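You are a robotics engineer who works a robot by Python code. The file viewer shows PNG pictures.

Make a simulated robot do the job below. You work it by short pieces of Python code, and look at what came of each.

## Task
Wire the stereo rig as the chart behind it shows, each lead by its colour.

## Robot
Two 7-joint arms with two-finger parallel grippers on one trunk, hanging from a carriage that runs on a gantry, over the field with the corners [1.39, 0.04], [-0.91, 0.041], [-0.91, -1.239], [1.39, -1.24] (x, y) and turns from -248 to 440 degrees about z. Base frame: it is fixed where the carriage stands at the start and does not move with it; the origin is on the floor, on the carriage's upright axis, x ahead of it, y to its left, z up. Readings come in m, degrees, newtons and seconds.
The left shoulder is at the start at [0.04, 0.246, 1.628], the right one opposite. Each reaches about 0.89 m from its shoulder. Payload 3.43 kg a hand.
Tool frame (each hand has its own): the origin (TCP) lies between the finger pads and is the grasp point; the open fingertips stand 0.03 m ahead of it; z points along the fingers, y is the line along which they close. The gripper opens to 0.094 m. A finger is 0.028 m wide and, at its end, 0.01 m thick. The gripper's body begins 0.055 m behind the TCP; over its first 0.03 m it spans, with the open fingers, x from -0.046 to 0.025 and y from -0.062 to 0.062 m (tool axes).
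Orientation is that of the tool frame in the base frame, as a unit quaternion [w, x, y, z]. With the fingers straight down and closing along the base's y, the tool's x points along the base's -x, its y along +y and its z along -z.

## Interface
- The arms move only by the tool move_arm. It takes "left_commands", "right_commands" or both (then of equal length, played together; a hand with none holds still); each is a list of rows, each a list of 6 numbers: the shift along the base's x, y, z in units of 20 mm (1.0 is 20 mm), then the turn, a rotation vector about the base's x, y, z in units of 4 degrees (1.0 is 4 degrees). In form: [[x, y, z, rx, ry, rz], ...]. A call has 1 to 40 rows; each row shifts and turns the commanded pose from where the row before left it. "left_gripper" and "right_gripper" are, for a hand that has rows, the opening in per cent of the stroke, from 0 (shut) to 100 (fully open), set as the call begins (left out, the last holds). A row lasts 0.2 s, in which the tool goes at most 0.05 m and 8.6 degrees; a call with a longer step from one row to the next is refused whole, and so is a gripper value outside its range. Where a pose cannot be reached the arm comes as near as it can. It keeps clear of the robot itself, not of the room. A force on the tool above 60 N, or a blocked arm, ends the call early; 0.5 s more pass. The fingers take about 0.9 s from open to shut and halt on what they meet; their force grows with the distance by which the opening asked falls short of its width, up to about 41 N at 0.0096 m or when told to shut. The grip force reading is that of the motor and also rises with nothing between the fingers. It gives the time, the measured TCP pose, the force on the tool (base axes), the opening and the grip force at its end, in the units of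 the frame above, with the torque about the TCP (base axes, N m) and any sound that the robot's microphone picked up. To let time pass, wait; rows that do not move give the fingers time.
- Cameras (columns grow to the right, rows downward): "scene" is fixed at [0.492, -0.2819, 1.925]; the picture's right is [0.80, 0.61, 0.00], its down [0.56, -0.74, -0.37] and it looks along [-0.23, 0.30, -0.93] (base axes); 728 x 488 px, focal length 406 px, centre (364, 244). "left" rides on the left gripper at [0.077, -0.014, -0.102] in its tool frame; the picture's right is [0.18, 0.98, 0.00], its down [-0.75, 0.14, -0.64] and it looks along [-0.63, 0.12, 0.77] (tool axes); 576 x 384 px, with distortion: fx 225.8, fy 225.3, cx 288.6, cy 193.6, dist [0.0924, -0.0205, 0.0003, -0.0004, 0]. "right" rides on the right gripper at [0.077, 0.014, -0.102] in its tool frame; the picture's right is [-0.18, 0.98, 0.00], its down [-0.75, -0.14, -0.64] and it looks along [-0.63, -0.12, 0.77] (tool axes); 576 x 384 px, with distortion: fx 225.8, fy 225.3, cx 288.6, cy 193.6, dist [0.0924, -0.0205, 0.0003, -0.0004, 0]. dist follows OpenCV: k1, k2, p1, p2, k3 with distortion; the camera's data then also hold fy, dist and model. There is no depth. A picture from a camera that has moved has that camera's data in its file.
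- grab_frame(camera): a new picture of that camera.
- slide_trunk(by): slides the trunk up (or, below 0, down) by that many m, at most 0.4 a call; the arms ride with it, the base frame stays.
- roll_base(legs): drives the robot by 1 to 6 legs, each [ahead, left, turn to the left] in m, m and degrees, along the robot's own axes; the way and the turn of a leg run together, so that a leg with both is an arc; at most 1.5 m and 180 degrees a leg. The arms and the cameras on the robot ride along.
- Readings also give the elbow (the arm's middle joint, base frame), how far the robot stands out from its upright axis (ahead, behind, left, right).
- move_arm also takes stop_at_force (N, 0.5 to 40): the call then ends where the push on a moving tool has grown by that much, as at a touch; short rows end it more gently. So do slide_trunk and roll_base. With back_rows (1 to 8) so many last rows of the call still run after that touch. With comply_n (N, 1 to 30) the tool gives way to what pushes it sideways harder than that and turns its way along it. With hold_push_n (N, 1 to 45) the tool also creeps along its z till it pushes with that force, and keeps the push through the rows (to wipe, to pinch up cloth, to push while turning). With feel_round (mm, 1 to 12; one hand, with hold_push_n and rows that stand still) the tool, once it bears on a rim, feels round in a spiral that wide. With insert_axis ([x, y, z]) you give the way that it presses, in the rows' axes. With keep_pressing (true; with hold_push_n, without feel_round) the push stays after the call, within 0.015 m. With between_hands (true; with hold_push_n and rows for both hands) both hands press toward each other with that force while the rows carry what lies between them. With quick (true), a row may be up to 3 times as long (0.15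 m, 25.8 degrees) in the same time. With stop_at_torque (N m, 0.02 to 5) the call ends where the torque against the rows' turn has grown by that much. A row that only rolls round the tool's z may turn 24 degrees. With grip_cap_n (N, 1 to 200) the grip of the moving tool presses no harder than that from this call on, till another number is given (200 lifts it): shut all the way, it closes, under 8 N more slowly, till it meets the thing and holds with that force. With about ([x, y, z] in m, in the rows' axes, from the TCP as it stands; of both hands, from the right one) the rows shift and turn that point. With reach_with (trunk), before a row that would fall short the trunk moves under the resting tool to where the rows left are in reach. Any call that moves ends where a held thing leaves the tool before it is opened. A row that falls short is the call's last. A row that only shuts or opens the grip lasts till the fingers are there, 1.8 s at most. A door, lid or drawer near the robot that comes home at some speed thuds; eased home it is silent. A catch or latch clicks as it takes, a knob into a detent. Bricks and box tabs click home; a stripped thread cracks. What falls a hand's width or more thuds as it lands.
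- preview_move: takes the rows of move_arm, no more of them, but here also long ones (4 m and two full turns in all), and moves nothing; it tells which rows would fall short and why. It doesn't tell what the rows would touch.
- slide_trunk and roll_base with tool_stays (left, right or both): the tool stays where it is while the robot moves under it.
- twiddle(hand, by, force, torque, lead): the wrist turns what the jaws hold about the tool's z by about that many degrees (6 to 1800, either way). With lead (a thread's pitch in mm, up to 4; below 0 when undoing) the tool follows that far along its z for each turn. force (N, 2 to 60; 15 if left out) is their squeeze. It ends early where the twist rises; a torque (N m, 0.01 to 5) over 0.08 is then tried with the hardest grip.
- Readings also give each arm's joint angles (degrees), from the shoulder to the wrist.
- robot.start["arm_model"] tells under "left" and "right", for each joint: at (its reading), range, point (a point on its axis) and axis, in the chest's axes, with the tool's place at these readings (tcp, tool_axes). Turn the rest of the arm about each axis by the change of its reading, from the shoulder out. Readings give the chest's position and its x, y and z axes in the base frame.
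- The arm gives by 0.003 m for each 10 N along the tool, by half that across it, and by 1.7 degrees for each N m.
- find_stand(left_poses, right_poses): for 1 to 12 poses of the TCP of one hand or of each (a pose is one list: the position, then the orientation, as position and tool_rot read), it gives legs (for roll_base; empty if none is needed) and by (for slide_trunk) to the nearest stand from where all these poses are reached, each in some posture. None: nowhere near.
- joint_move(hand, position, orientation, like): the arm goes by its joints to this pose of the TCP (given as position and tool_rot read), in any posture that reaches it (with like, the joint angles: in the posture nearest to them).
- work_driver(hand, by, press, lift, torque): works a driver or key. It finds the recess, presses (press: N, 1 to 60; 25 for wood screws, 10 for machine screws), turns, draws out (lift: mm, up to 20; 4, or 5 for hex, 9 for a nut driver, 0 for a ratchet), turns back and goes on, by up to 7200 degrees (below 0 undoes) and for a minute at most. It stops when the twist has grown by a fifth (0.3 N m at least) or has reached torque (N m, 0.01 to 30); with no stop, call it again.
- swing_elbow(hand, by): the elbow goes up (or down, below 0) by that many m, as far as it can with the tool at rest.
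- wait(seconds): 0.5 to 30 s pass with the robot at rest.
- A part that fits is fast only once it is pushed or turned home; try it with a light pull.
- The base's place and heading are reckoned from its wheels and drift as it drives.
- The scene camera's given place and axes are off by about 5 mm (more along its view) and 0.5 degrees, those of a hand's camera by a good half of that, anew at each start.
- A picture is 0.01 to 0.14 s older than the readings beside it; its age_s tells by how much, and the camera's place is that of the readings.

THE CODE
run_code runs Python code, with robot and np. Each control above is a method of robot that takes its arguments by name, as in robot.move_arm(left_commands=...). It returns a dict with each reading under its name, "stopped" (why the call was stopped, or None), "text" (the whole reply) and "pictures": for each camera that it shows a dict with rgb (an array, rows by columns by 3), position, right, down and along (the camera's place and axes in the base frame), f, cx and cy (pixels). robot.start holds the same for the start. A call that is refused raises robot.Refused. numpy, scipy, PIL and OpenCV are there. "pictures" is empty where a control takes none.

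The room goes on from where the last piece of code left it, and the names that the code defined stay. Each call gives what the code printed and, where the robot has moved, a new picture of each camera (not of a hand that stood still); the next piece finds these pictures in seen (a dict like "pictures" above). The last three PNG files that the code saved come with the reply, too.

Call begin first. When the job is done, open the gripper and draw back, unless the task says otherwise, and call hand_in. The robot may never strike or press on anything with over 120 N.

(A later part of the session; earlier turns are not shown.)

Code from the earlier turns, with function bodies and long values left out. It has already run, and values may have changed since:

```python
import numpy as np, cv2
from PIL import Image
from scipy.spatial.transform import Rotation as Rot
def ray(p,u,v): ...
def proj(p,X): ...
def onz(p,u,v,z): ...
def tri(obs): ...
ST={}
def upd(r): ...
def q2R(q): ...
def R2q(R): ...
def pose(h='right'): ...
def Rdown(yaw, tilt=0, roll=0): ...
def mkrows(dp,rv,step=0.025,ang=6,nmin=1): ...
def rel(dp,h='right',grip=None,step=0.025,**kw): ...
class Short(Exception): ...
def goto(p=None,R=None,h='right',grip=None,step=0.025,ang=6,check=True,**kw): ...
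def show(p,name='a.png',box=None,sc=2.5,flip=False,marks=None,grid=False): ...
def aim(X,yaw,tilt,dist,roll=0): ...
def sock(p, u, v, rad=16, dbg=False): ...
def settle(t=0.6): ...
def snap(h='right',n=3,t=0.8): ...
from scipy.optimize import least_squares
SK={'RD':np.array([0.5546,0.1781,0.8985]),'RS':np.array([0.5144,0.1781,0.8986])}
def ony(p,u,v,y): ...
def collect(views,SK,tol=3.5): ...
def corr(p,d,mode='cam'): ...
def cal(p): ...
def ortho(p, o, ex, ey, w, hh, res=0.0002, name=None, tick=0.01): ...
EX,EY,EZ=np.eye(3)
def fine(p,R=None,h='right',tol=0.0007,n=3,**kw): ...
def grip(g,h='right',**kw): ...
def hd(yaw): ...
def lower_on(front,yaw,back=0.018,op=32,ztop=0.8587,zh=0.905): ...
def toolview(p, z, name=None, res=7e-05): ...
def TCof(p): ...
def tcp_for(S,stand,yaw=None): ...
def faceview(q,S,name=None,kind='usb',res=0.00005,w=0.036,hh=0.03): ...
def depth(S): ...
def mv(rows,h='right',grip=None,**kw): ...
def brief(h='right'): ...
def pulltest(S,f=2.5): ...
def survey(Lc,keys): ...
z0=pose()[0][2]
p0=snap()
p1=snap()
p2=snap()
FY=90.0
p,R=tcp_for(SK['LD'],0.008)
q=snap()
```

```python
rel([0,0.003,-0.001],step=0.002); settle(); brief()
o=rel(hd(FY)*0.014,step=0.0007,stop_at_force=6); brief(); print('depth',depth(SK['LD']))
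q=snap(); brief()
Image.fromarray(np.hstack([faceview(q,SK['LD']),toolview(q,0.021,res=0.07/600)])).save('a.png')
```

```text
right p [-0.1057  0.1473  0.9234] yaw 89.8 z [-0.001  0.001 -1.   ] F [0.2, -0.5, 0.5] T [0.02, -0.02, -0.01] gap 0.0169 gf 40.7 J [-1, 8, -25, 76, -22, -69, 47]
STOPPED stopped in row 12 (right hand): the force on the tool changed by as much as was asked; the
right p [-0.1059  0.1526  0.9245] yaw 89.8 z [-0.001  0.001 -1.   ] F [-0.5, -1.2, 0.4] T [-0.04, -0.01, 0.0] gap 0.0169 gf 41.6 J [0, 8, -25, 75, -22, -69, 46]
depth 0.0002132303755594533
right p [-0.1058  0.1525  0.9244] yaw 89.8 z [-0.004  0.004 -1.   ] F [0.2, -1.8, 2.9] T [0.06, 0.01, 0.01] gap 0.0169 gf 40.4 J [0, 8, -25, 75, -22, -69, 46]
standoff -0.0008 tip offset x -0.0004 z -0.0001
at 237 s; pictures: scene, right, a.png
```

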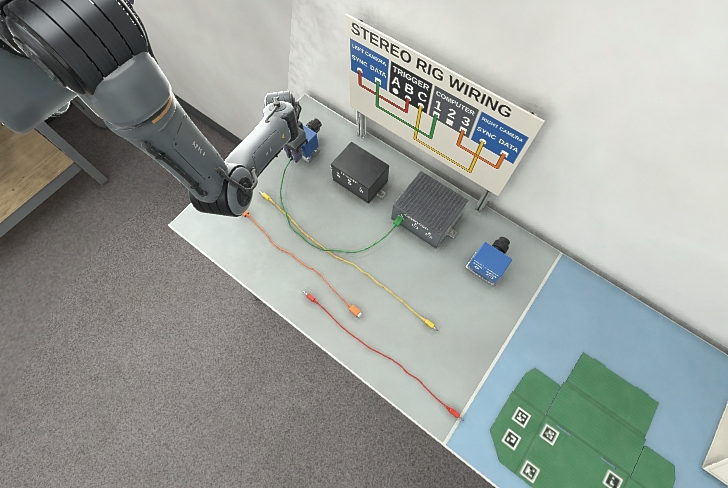

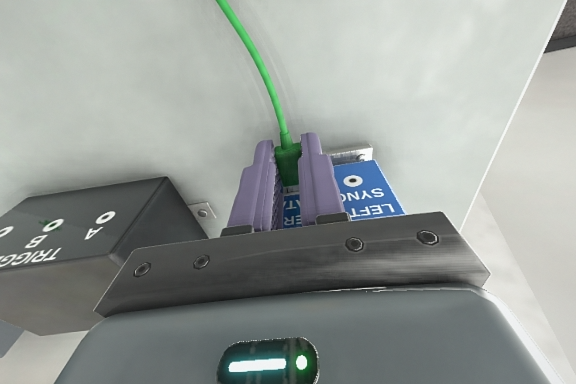

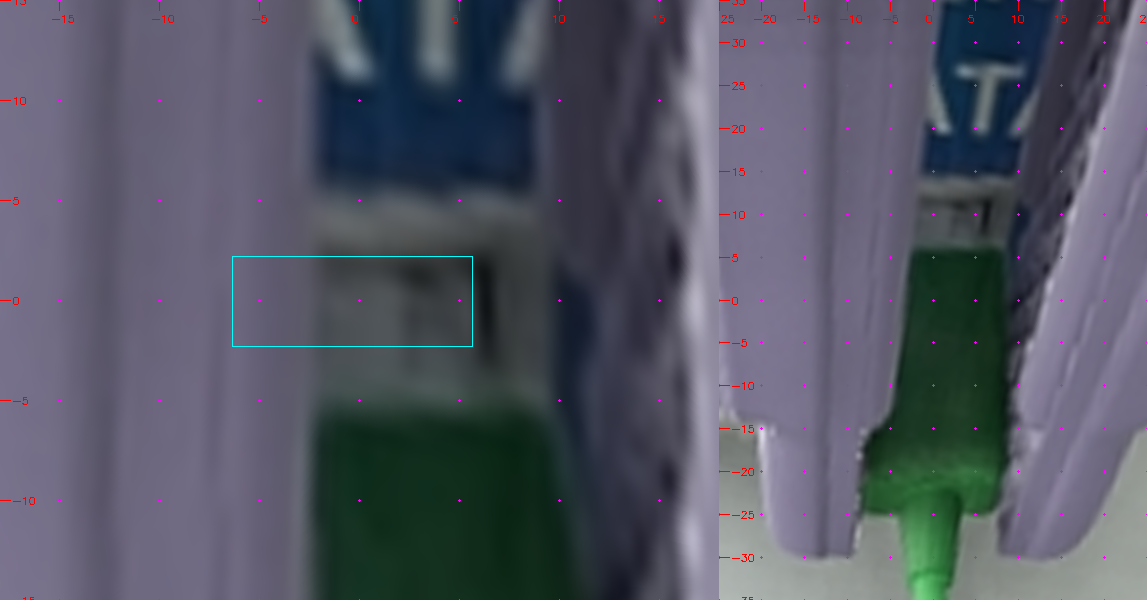

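```python
o=rel(hd(FY)*0.013+[0.0004,0,0.0002],step=0.0007,stop_at_force=18); brief(); print('depth',depth(SK['LD']))
q=snap(); brief()
Image.fromarray(np.hstack([faceview(q,SK['LD']),toolview(q,0.021,res=0.07/600)])).save('a.png')
```

```text
HEARD snap
right p [-0.1058  0.16    0.9247] yaw 90.2 z [ 0.006 -0.006 -1.   ] F [1.8, -13.5, 9.8] T [-0.07, -0.04, -0.07] gap 0.0169 gf 40.4 J [1, 7, -25, 73, -22, -70, 46]
depth 0.007432229537886553
right p [-0.1058  0.16    0.9247] yaw 90.2 z [ 0.006 -0.006 -1.   ] F [-0.1, -14.0, 10.6] T [-0.12, 0.0, -0.04] gap 0.0169 gf 41.2 J [1, 7, -25, 73, -22, -70, 46]
standoff -0.0075 tip offset x -0.0005 z -0.0001
at 241 s; pictures: scene, right, a.png
```

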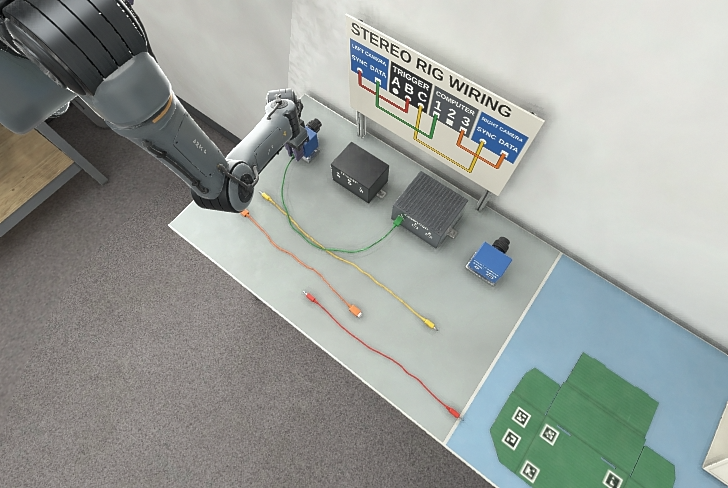

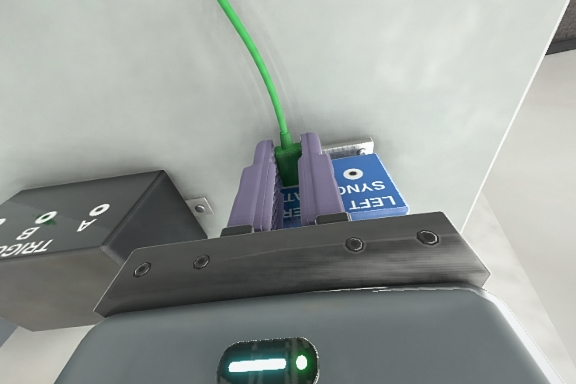

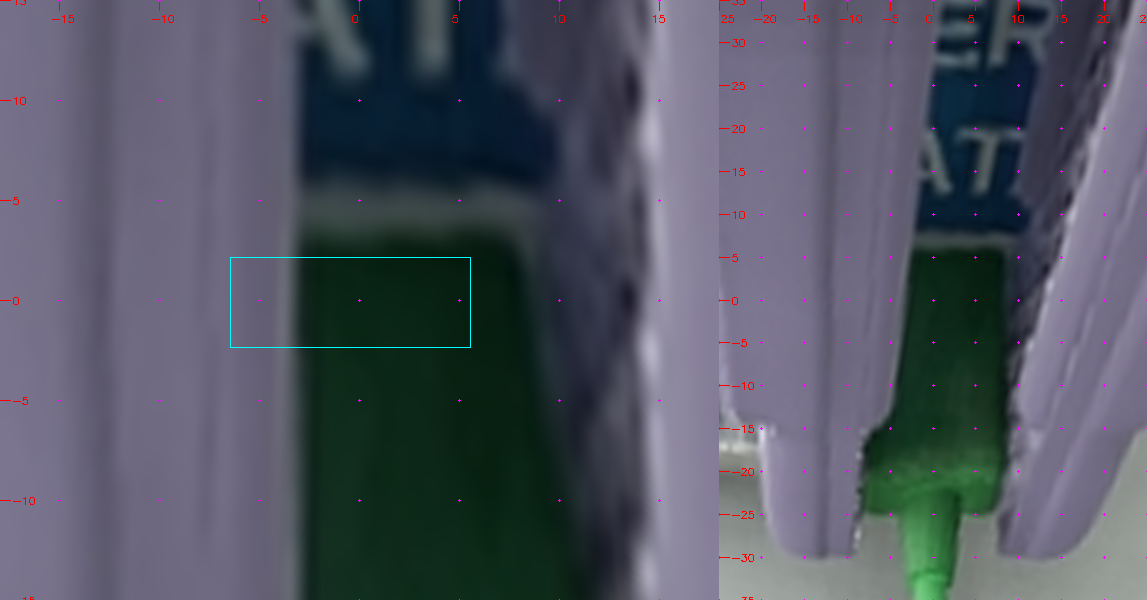

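```python
def pulltest(S,f=2.0):
    log=[]
    for i in range(16):
        settle(0.5); F=np.array(ST['right_wrist_force'])@hd(FY)
        log.append((round(float(F),1),round(float(depth(S))*1000,1)))
        if F>f: break
        rel(-hd(FY)*(0.0012 if F<-5 else 0.0005))
    print(log)
    for i in range(5):
        F=np.array(ST['right_wrist_force'])@hd(FY)
        if F<0.5: break
        rel(hd(FY)*0.0008); settle(0.5)
    brief()
def release(op=28):
    grip(op); brief()
    rel([0,-0.002,0.03],step=0.006)
    rel([0,-0.02,0.03],step=0.012)
pulltest(SK['LD']); release()
goto([-0.09,0.08,0.97],Rdown(90,5),grip=100)
q=snap(); show(q,'a.png',sc=2,flip=True)
goto([-0.09,0.02,0.95],Rdown(175))
q=cal(snap()); ortho(q,[-0.09,-0.02,0.855],EX,EY,0.2,0.2,0.0002,'b.png')
```

```text
[(-13.6, 7.4), (-11.9, 7.5), (-8.6, 7.5), (-6.6, 7.5), (-3.3, 7.5), (-4.4, 7.5), (-3.2, 7.5), (-3.8, 7.5), (-1.4, 7.5), (-1.7, 7.5), (-0.7, 7.5), (1.4, 7.5), (3.0, 7.5)]
right p [-0.1057  0.1598  0.9246] yaw 90.1 z [-0.     0.003 -1.   ] F [0.3, -0.1, 2.9] T [0.05, -0.02, 0.01] gap 0.0169 gf 41.1 J [0, 8, -25, 74, -22, -69, 46]
right p [-0.1046  0.1588  0.924 ] yaw 90.1 z [ 0.001  0.001 -1.   ] F [0.8, 0.2, -0.4] T [0.02, 0.04, -0.04] gap 0.0271 gf 0.0 J [0, 8, -25, 73, -22, -69, 46]
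at 264 s; pictures: scene, right, a.png, b.png
```

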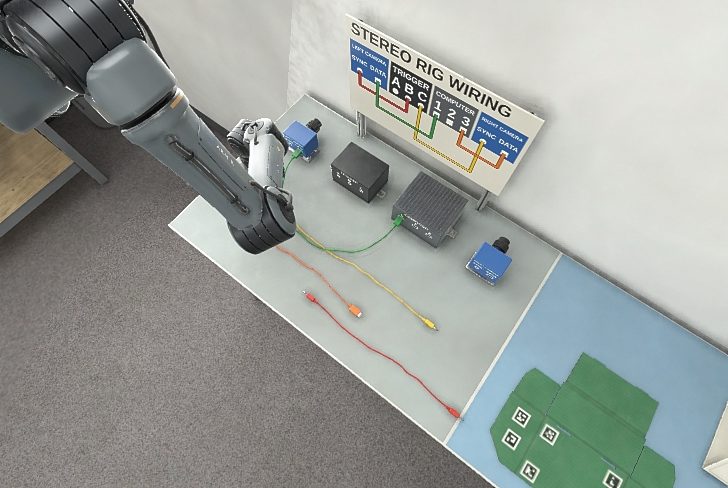

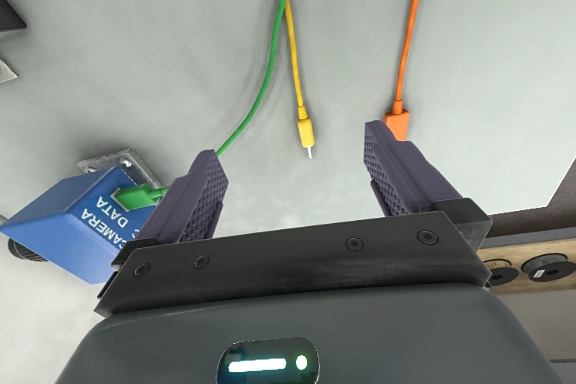

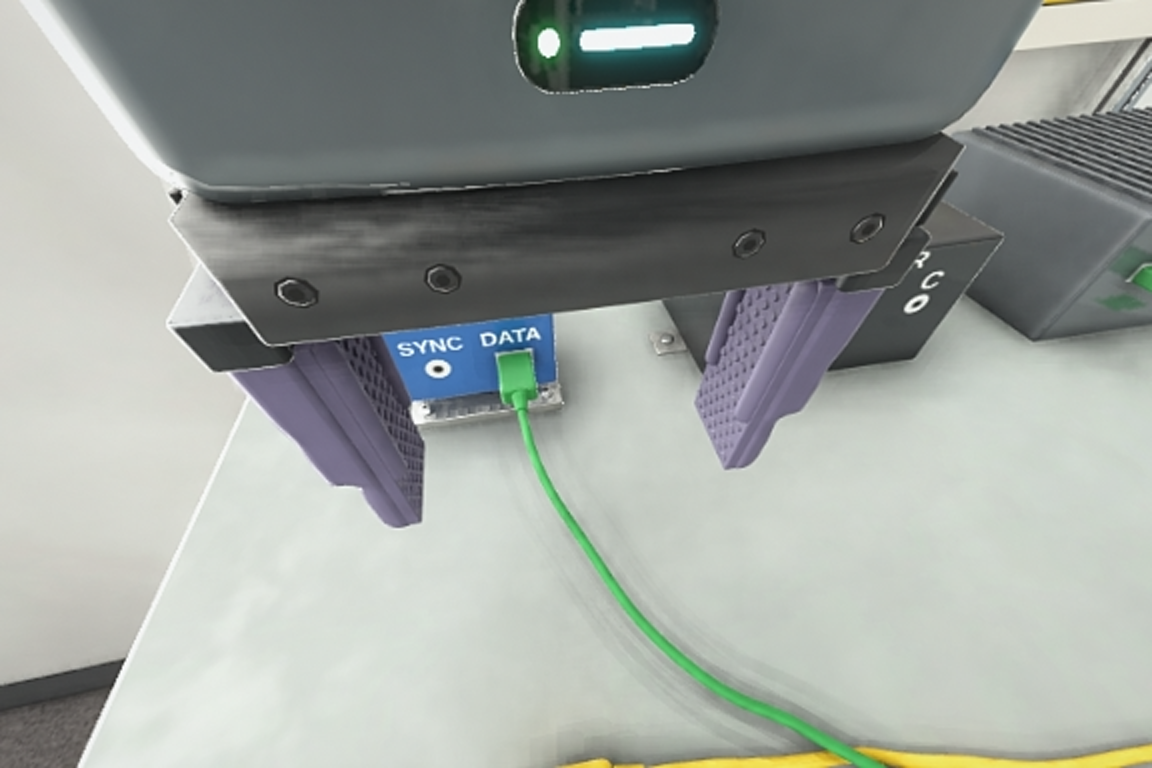

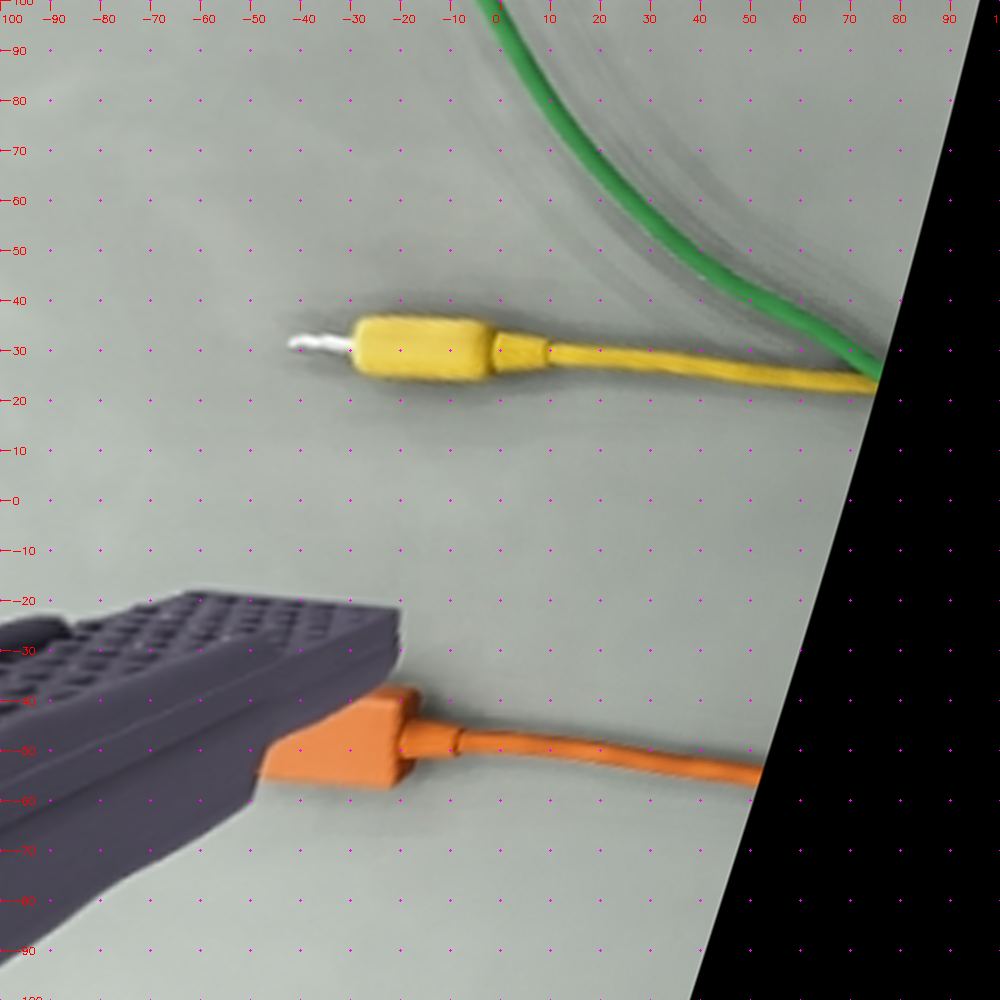

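```python
Y=[]
goto([-0.10,0.01,0.915],Rdown(178),grip=60); Y.append(cal(snap()))
goto([-0.105,-0.02,0.915],Rdown(90,20),grip=100); Y.append(cal(snap()))
goto([-0.105,0.0,0.92],Rdown(135,0),grip=100); Y.append(cal(snap()))
Image.fromarray(np.vstack([ortho(q,[-0.11,0.011,0.8557],EX,EY,0.07,0.03,0.00006,tick=0.005) for q in Y])).save('a.png')
ortho(Y[1],[-0.11,0.011,0.8557],EX,EZ,0.07,0.04,0.00006,'b.png',tick=0.005); print([q['position'] for q in Y])
```

```text
[array([-0.0256, -0.0055,  1.0185]), array([-0.1191, -0.1269,  0.9834]), array([-0.0612, -0.0613,  1.0215])]
at 273 s; pictures: scene, right, a.png, b.png
```

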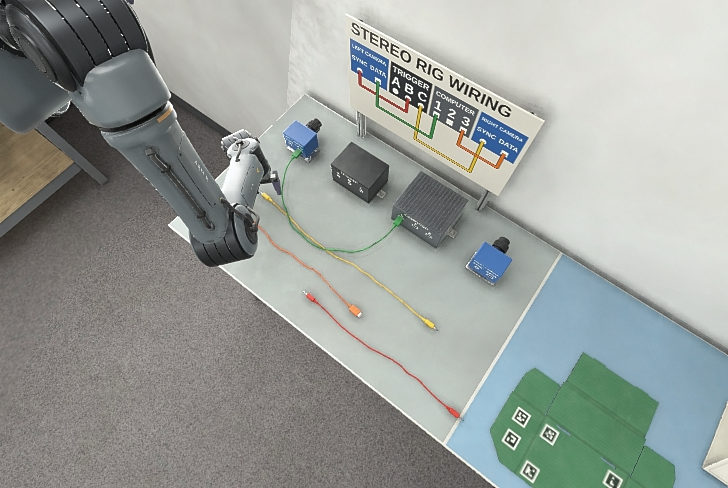

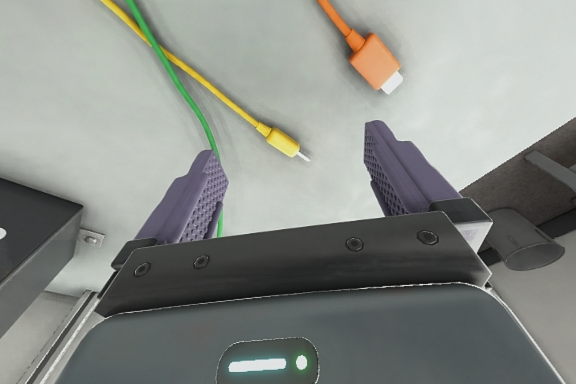

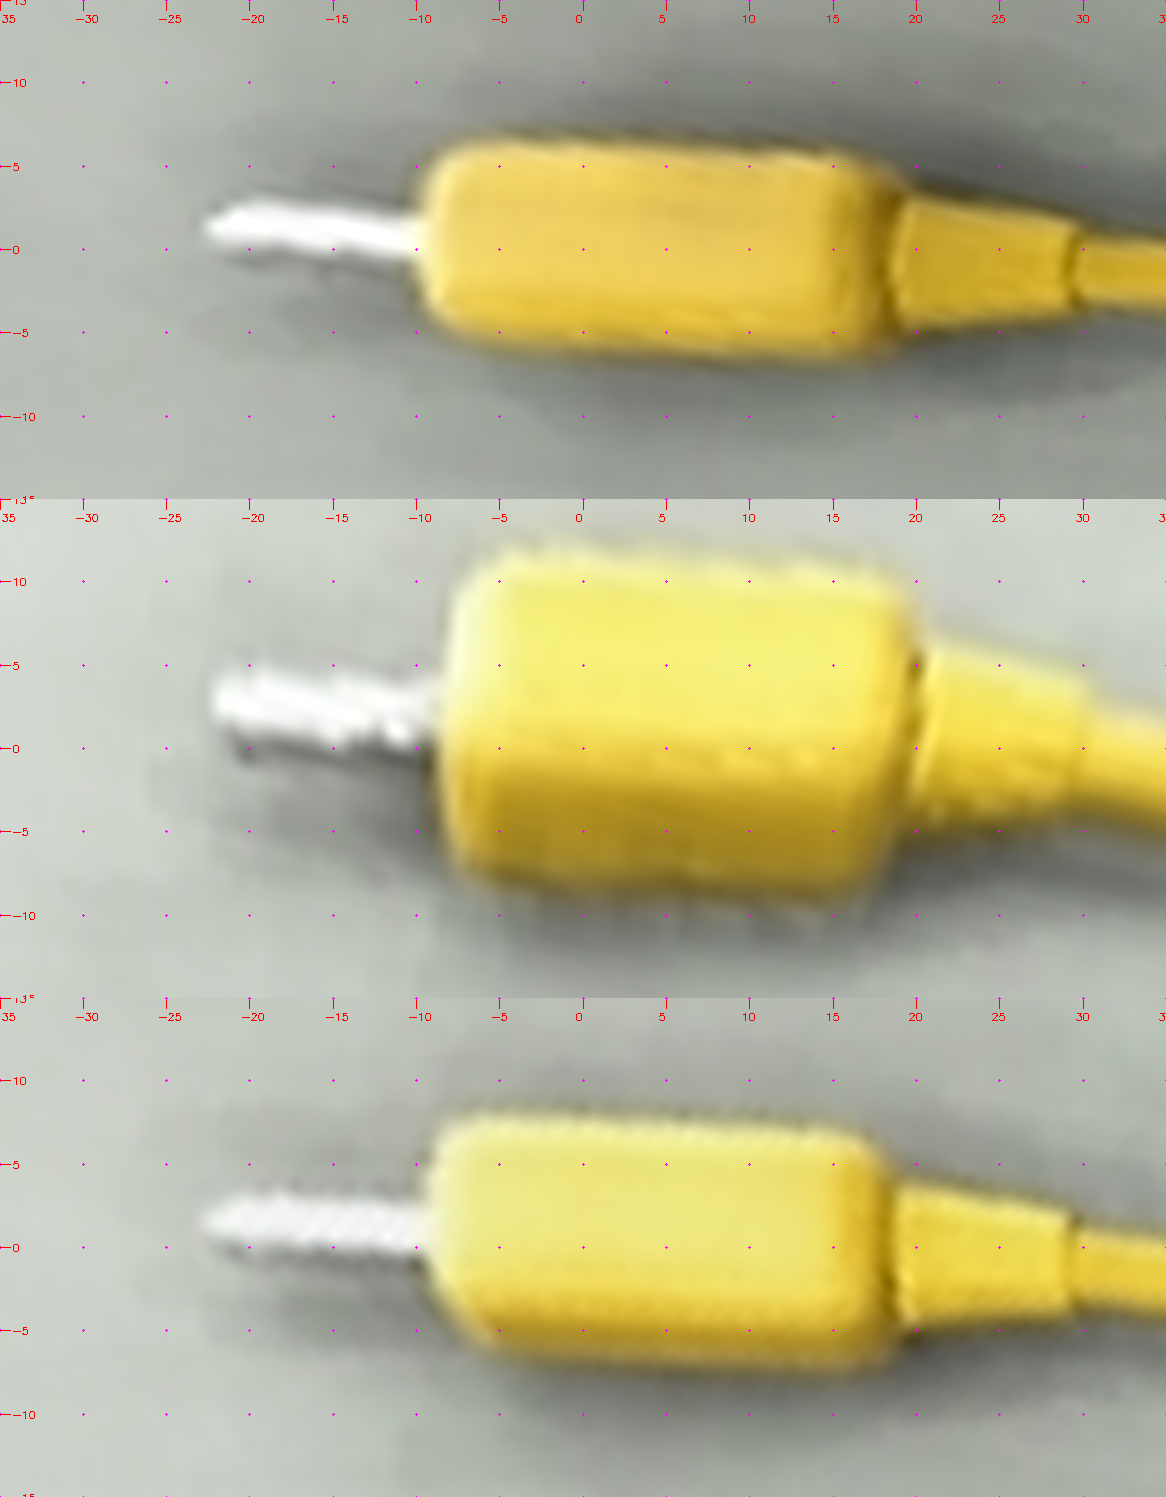

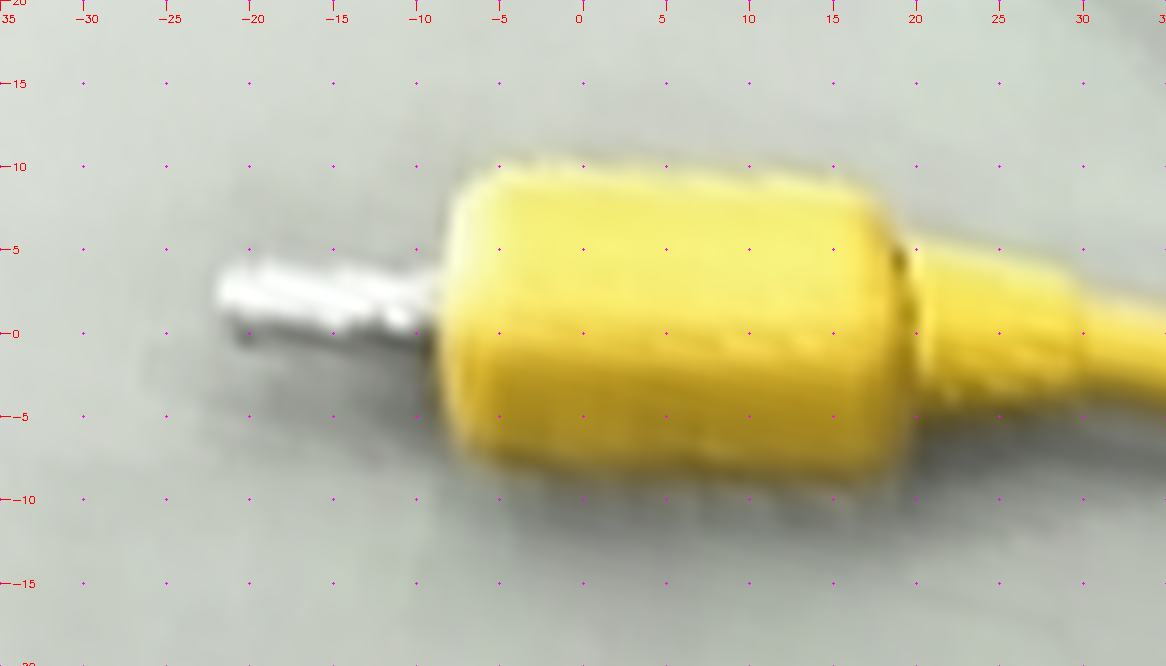

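```python
goto([-0.10,0.01,0.92],Rdown(177.4),grip=40)
lower_on((-0.1185,0.0117),177.4,back=0.0185,op=26)
p0=snap()
grip(0,grip_cap_n=200); brief()
p1=snap()
rel([0,0,0.012],step=0.004); brief()
p2=snap()
Image.fromarray(np.hstack([toolview(p,0.024,res=0.0001) for p in (p0,p1,p2)])).save('a.png')
```

```text
STOPPED stopped in row 7 (right hand): the force on the tool changed by as much as was asked; the 
right p [-0.1006  0.0107  0.881 ] yaw 177.5 z [ 0.004  0.002 -1.   ] F [0.8, 0.3, 0.1] T [-0.03, 0.01, 0.01] gap 0.0243 gf 0.2 J [3, 27, -61, 81, -27, -54, -1]
right p [-0.1004  0.0103  0.881 ] yaw 177.5 z [ 0.     0.006 -1.   ] F [-0.4, 0.6, -0.2] T [0.0, 0.01, -0.04] gap 0.0111 gf 40.9 J [2, 28, -62, 81, -26, -54, -1]
right p [-0.0996  0.0095  0.8912] yaw 177.5 z [ 0.     0.008 -1.   ] F [0.1, -0.2, -0.6] T [-0.01, -0.01, 0.05] gap 0.0111 gf 41.2 J [2, 29, -60, 84, -28, -56, 0]
at 289 s; pictures: scene, right, a.png
```

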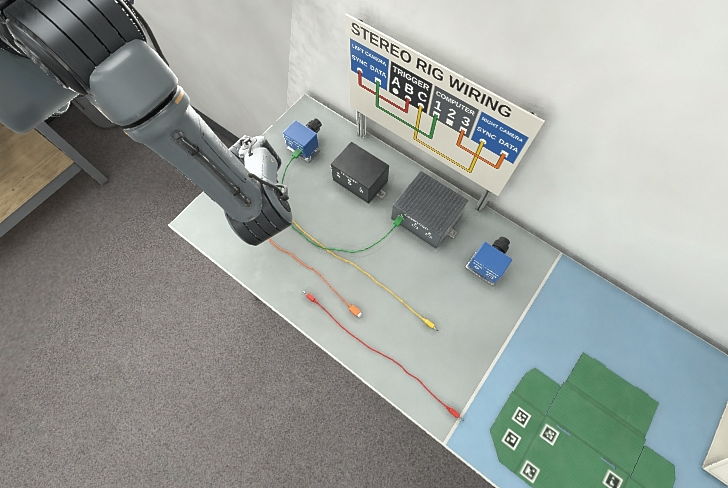

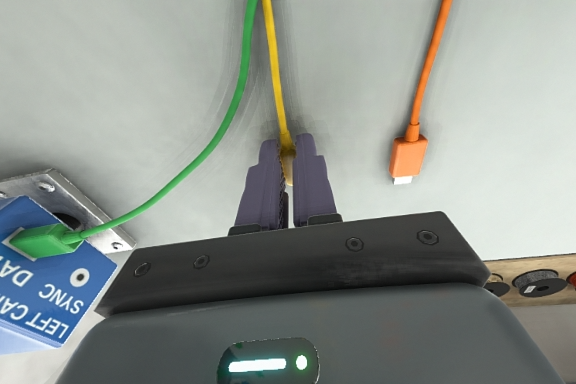

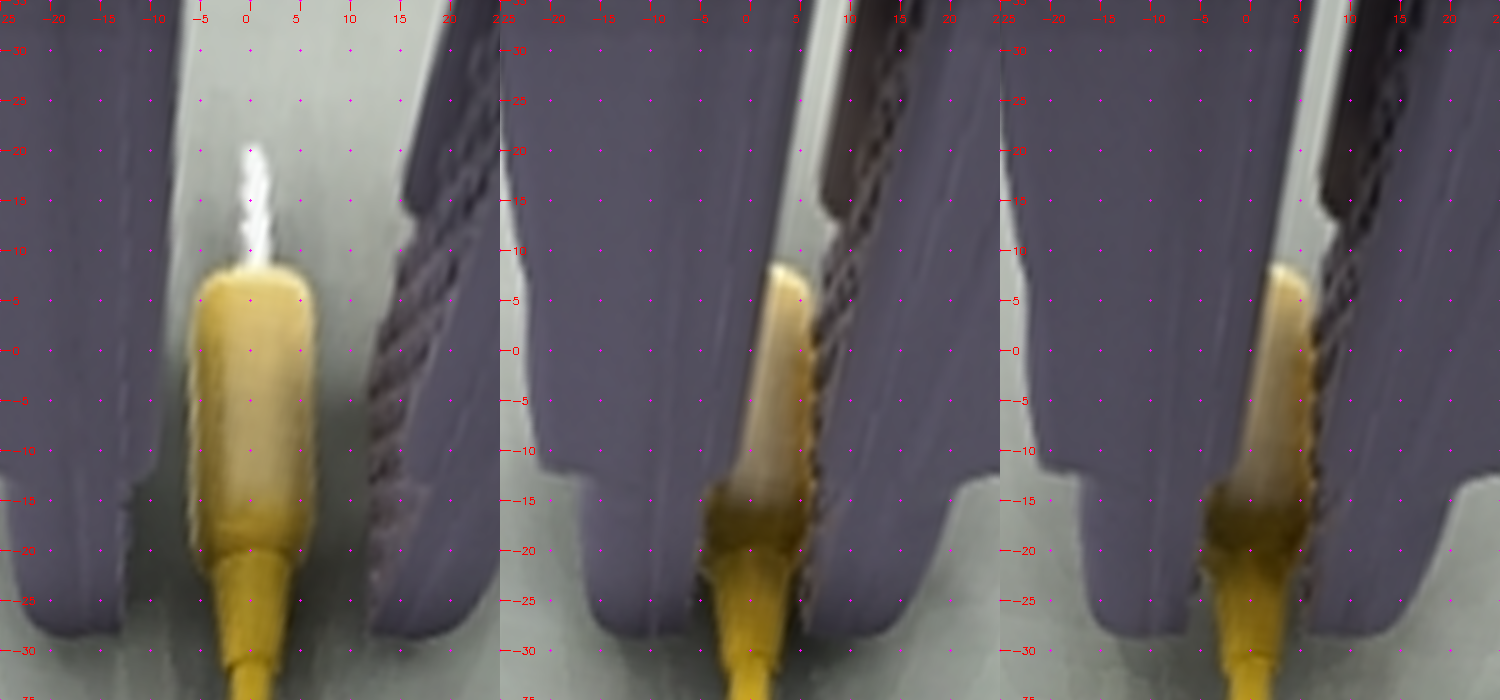

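```python
TIP=np.array([-0.033,-0.0002,0.0245])
goto([-0.095,-0.03,0.897],Rdown(185),step=0.008)
goto([-0.075,-0.10,0.903],Rdown(195),step=0.008); brief()
q=snap('scene',t=0.5); show(q,'a.png',(200,130,480,350),5)
```

```text
right p [-0.0754 -0.0988  0.9009] yaw -164.9 z [-0.     0.002 -1.   ] F [0.9, 0.2, -1.1] T [0.0, -0.01, -0.05] gap 0.0111 gf 41.3 J [0, 39, -78, 95, -14, -55, -12]
at 293 s; pictures: scene, right, a.png
```

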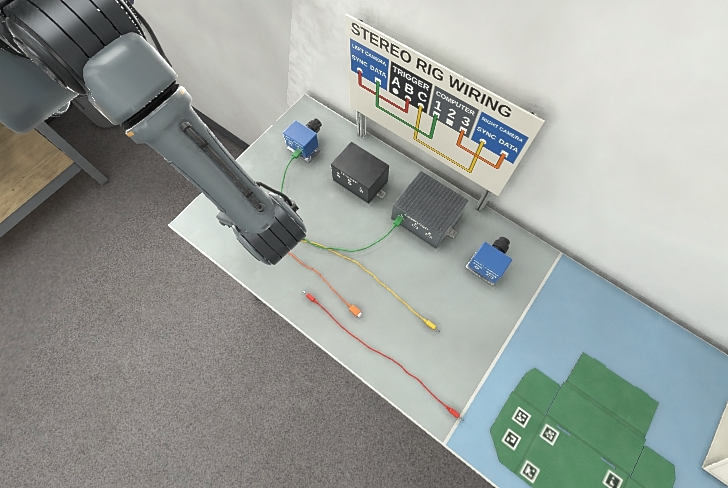

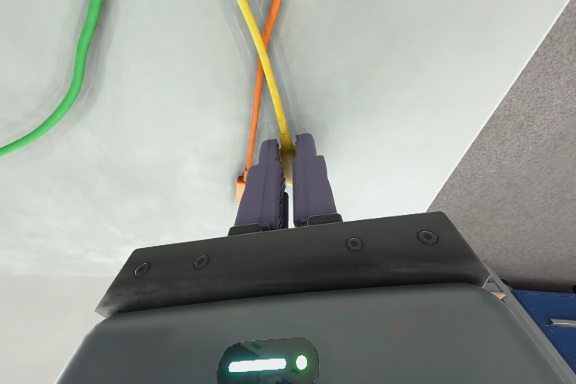

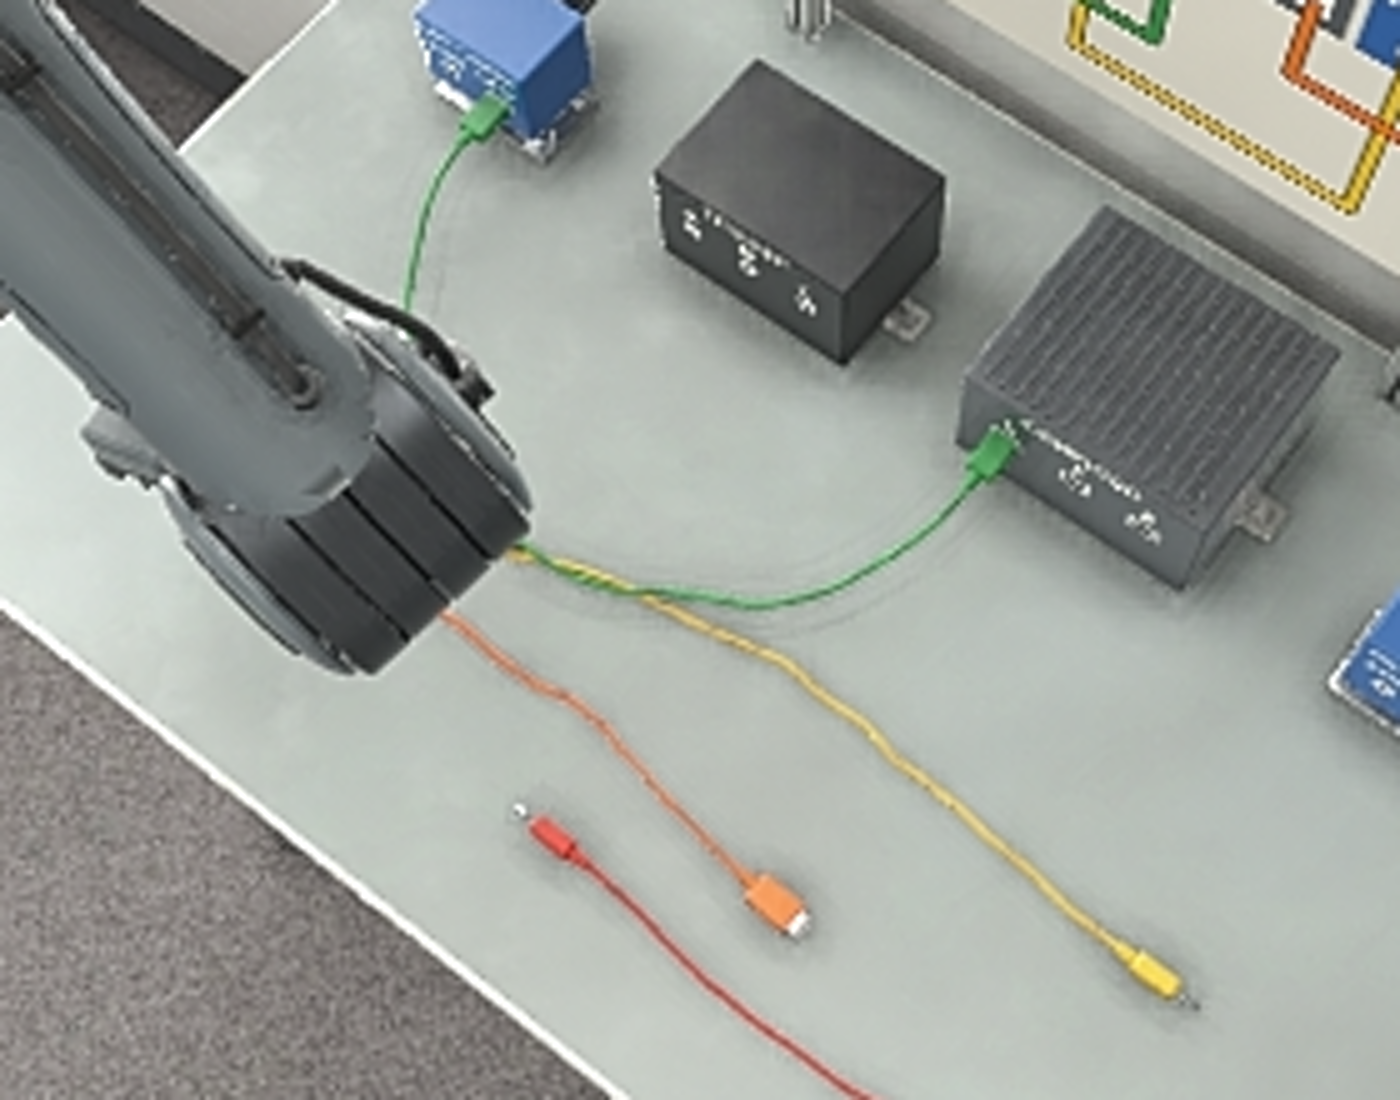

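```python
goto([-0.085,-0.17,0.903],Rdown(188),step=0.008); brief()
q=snap('scene',t=0.5); show(q,'a.png',(200,130,480,350),5)
```

```text
right p [-0.0863 -0.1702  0.9038] yaw -172.2 z [ 0.  0. -1.] F [0.0, -0.1, 0.1] T [0.03, 0.01, -0.01] gap 0.0111 gf 41.4 J [-3, 39, -86, 96, 2, -56, -12]
at 296 s; pictures: scene, right, a.png
```

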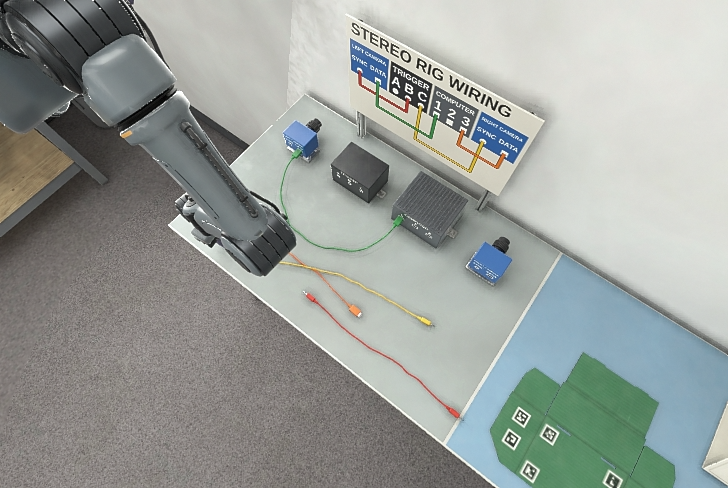

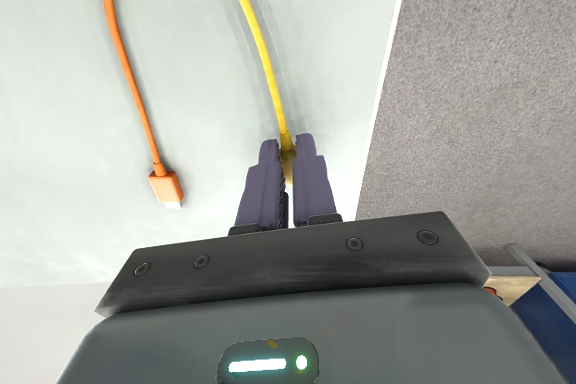

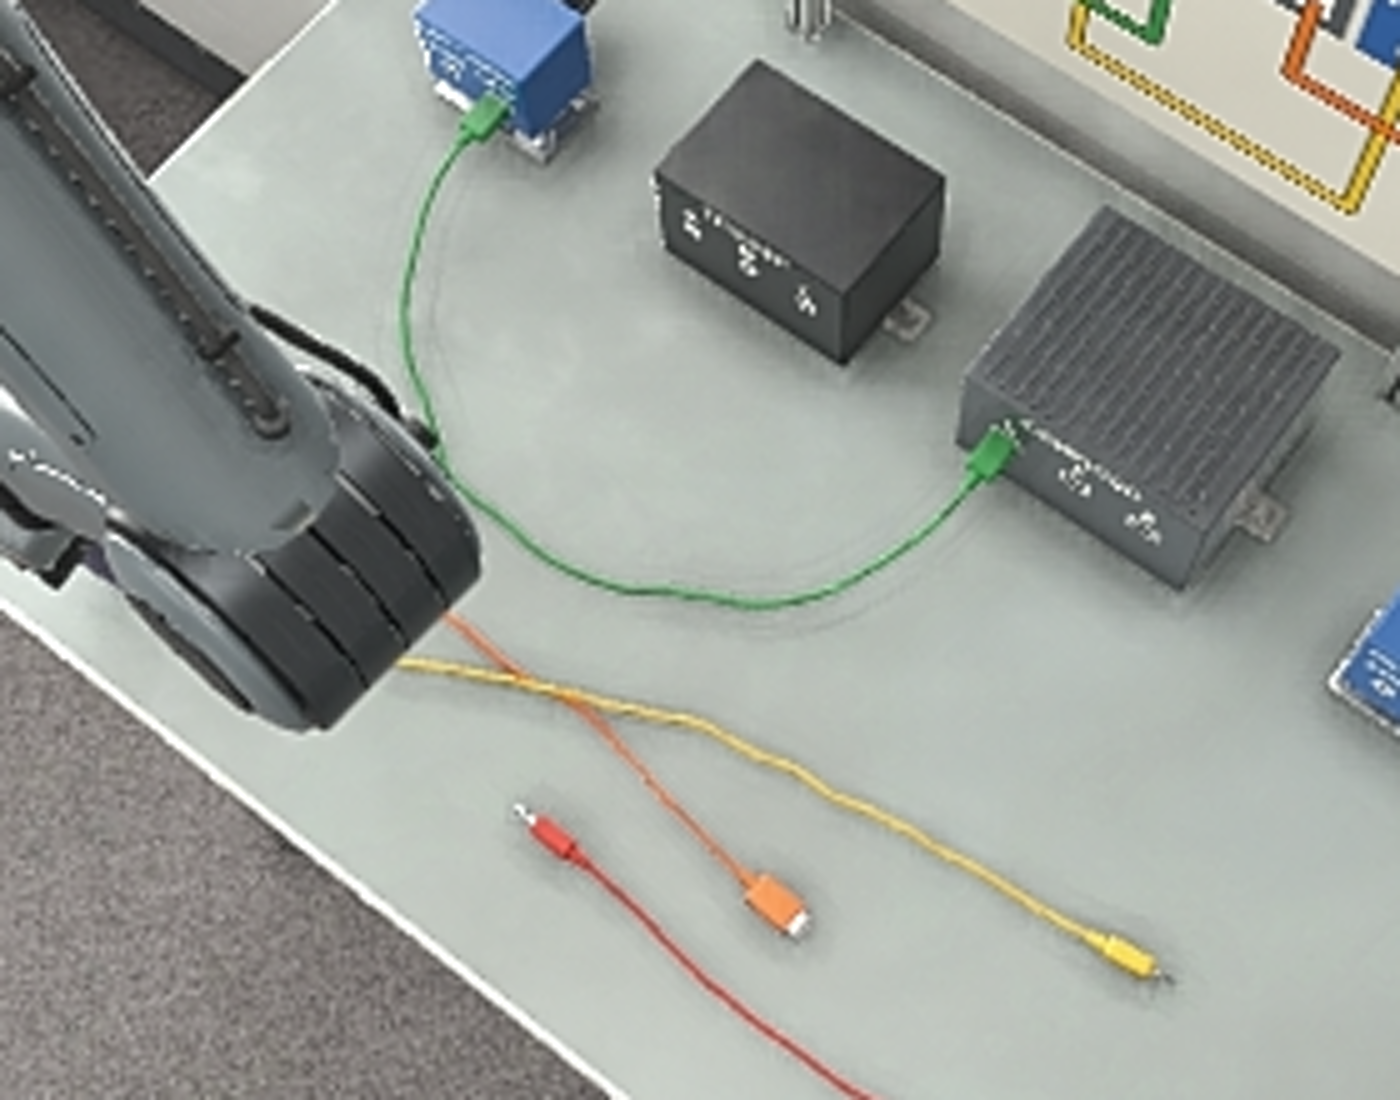

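```python
goto([-0.06,-0.14,0.96],Rdown(175),step=0.012)
goto([0.0,-0.02,0.97],Rdown(140),step=0.012)
goto([0.08,0.07,0.95],Rdown(110),step=0.012)
p,R=tcp_for(SK['TC']+[0,0,0.0003],0.02); goto(p,R,step=0.01); fine(p,R); brief()
q=snap()
Image.fromarray(np.hstack([faceview(q,SK['TC'],kind='pin',w=0.03),faceview(q,SK['TB'],kind='pin',w=0.02),faceview(q,SK['TA'],kind='pin',w=0.02)])).save('a.png')
```

```text
WARN pos err 0.004414748010928822 clock: 303.0
left_position: [-0.6897, 0.1287, 1.1788]
left_tool_rot: [-0.104, 0.848, -0.486, -0.187]
left_wrist_force: [-0.8, 0.7, -0.2]
left_wrist_torque: [-0.01, -0.01, -0.01]
left_finger_gap: 0.0937
left_grip_force: 0.1
left_joint angles: [-12.6, -12.5, 32.1, 126.4, 21.8, -84.0, -26.2]
left_elbow
Traceback (most recent call last):
  File "code45", line 4, in <module>
    goto([0.08,0.07,0.95],Rdown(110),step=0.012)
    ~~~~^^^^^^^^^^^^^^^^^^^^^^^^^^^^^^^^^^^^^^^^
  File "code8", line 14, in goto
    if e>0.004 and not kw.get('stop_at_force'): print('WARN pos err',e,o['text'][:300]); raise Short('err')
                                                                                         ^^^^^^^^^^^^^^^^^^
Short: err
at 303 s; pictures: scene, right
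```

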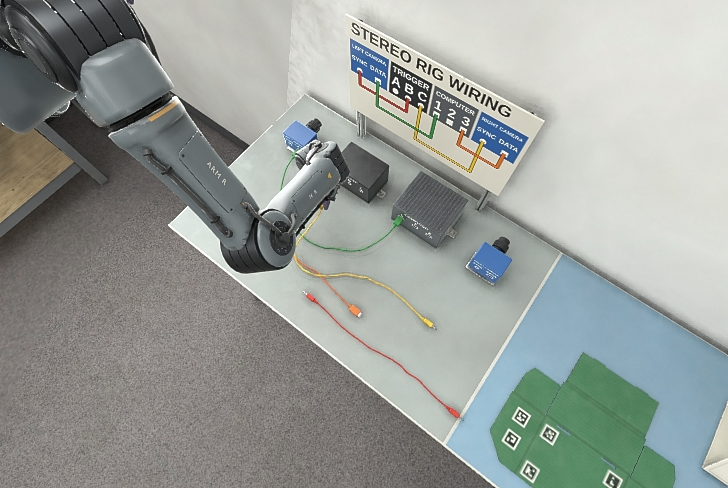

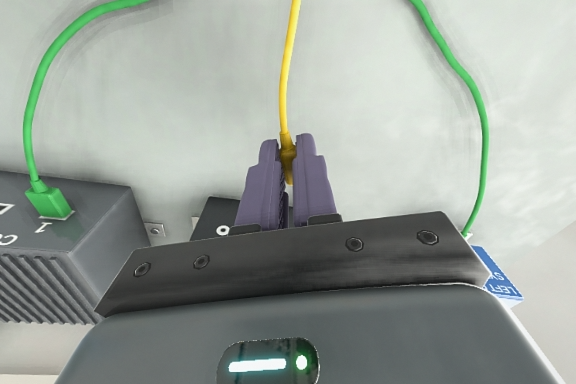

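```python
def goto(p=None,R=None,h='right',grip=None,step=0.025,ang=6,check=True,**kw):
    p0,R0=pose(h)
    dp=np.zeros(3) if p is None else np.array(p)-p0
    rv=np.zeros(3) if R is None else Rot.from_matrix(R@R0.T).as_rotvec(degrees=True)
    rows=mkrows(dp,rv,step,ang)
    if check and len(rows)<=40:
        t=robot.preview_move(**{h+'_commands':rows})['text']
        if 'every row is in reach' not in t: raise Short(t)
    o=mv(rows,h,grip,**kw)
    p1,R1=pose(h)
    e=np.linalg.norm(p1-p0-dp)
    if e>0.007 and not kw.get('stop_at_force'): print('WARN pos err',e); brief(h); raise Short('err')
    return o
settle(); brief()
p,R=tcp_for(SK['TC']+[0,0,0.0005],0.02); goto(p,R,step=0.01); fine(p,R); brief()
q=snap()
Image.fromarray(np.hstack([faceview(q,SK['TC'],kind='pin',w=0.03),faceview(q,SK['TB'],kind='pin',w=0.02),faceview(q,SK['TA'],kind='pin',w=0.02)])).save('a.png')
```

```text
right p [0.0763 0.0723 0.9508] yaw 110.1 z [ 0.006  0.001 -1.   ] F [0.3, 0.0, -0.7] T [0.02, 0.0, 0.02] gap 0.0111 gf 41.2 J [-9, 37, -22, 90, -51, -52, 57]
right p [0.1277 0.1261 0.9237] yaw 89.8 z [-0.004  0.001 -1.   ] F [0.9, 0.1, 0.7] T [0.0, 0.0, 0.0] gap 0.0111 gf 40.6 J [-2, 32, -15, 73, -50, -48, 62]
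standoff 0.0202 tip offset x 0.0001 z 0.0007
standoff 0.0202 tip offset x 0.0421 z 0.0006
standoff 0.0190 tip offset x 0.0846 z -0.0011
at 309 s; pictures: scene, right, a.png
```

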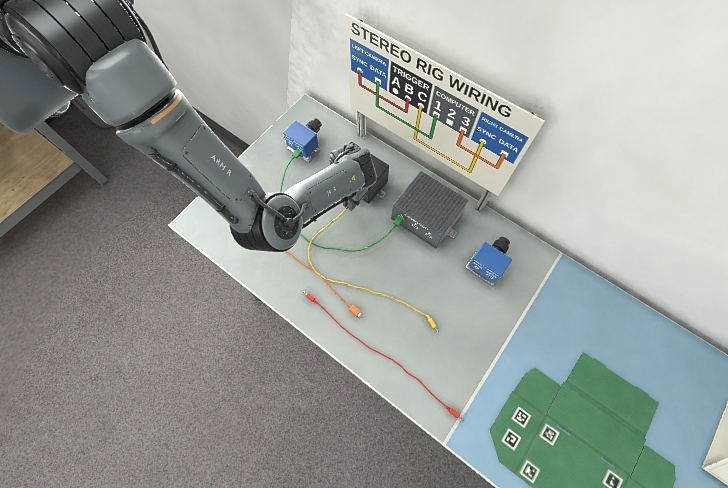

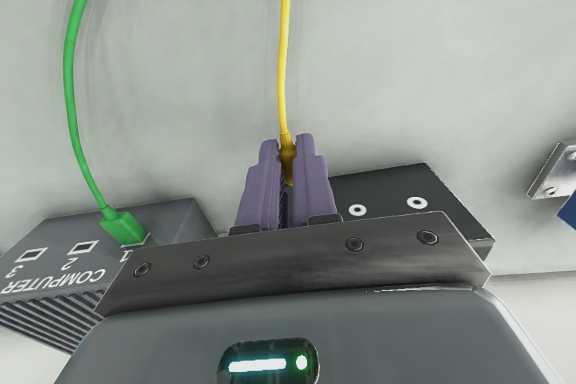

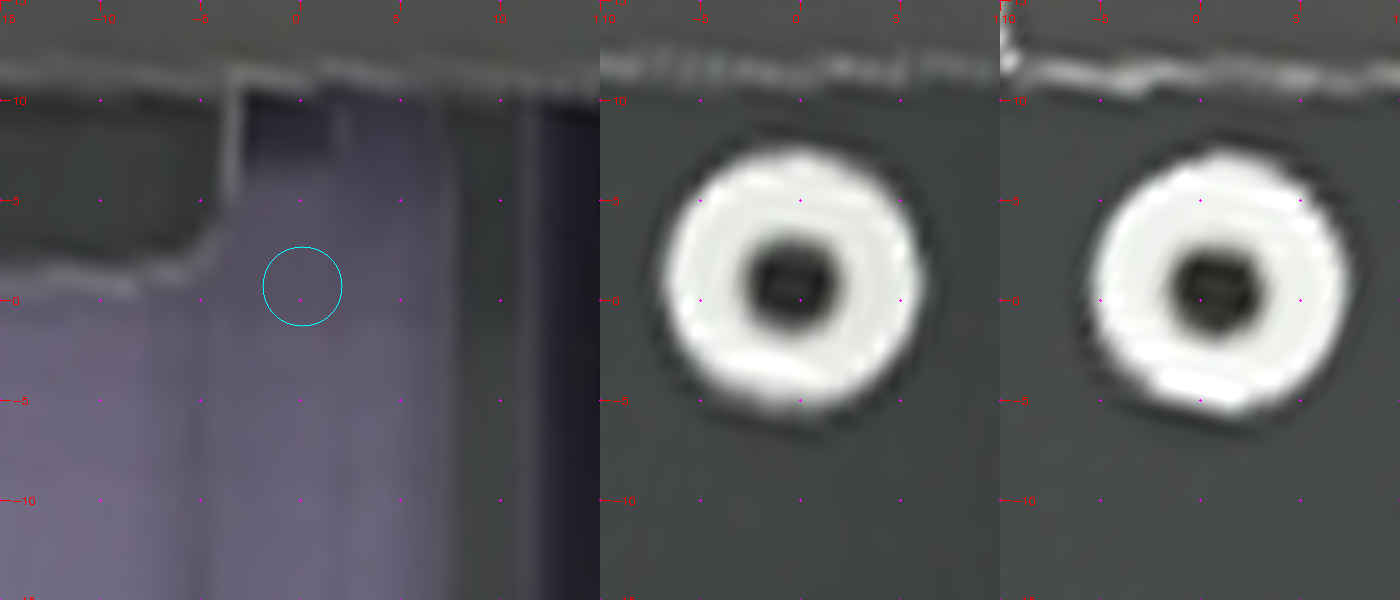

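```python
SK['TA']=np.array([0.0433,0.179,0.8988])
def locate(q,keys,target,sig=0.001):
    qc=cal(q); ob=collect([qc],{k:SK[k] for k in keys},tol=5)
    def res(t): return np.r_[np.ravel([(proj(qc,SK[k]+t)[0]-[u,v])/0.2 for i,k,u,v in ob]),t/sig]
    s=least_squares(res,np.zeros(3),x_scale=0.001)
    e=qc['tp2']+qc['tR2']@TIP-(SK[target]+s.x)
    print([o[1] for o in ob],'shift mm',(s.x*1000).round(1),'res',(s.fun[:-3]*0.2).round(1),'tip-socket mm',(e*1000).round(1))
    return e
e=locate(q,['TA','TB','C2','C3'],'TC'); e=locate(q,['TA','TB'],'TC')
rel([-e[0],-e[1]-0.004,-e[2]],step=0.004); q=snap(); brief()
e=locate(q,['TA','TB'],'TC')
```

```text
['TA', 'TB'] shift mm [-0.5  0.5  0.4] res [ 0.  -0.1 -0.   0.1] tip-socket mm [  0.6 -20.6   0.3]
['TA', 'TB'] shift mm [-0.5  0.5  0.4] res [ 0.  -0.1 -0.   0.1] tip-socket mm [  0.6 -20.6   0.3]
right p [0.1301 0.1416 0.9238] yaw 89.8 z [-0.004  0.001 -1.   ] F [0.2, 0.2, -0.2] T [-0.02, 0.05, 0.01] gap 0.0111 gf 41.4 J [0, 31, -16, 70, -50, -49, 61]
['TA', 'TB'] shift mm [-0.   0.3  0.4] res [-0.  -0.1  0.   0.1] tip-socket mm [ 1.7 -4.2  0.2]
at 311 s; pictures: scene, right
```

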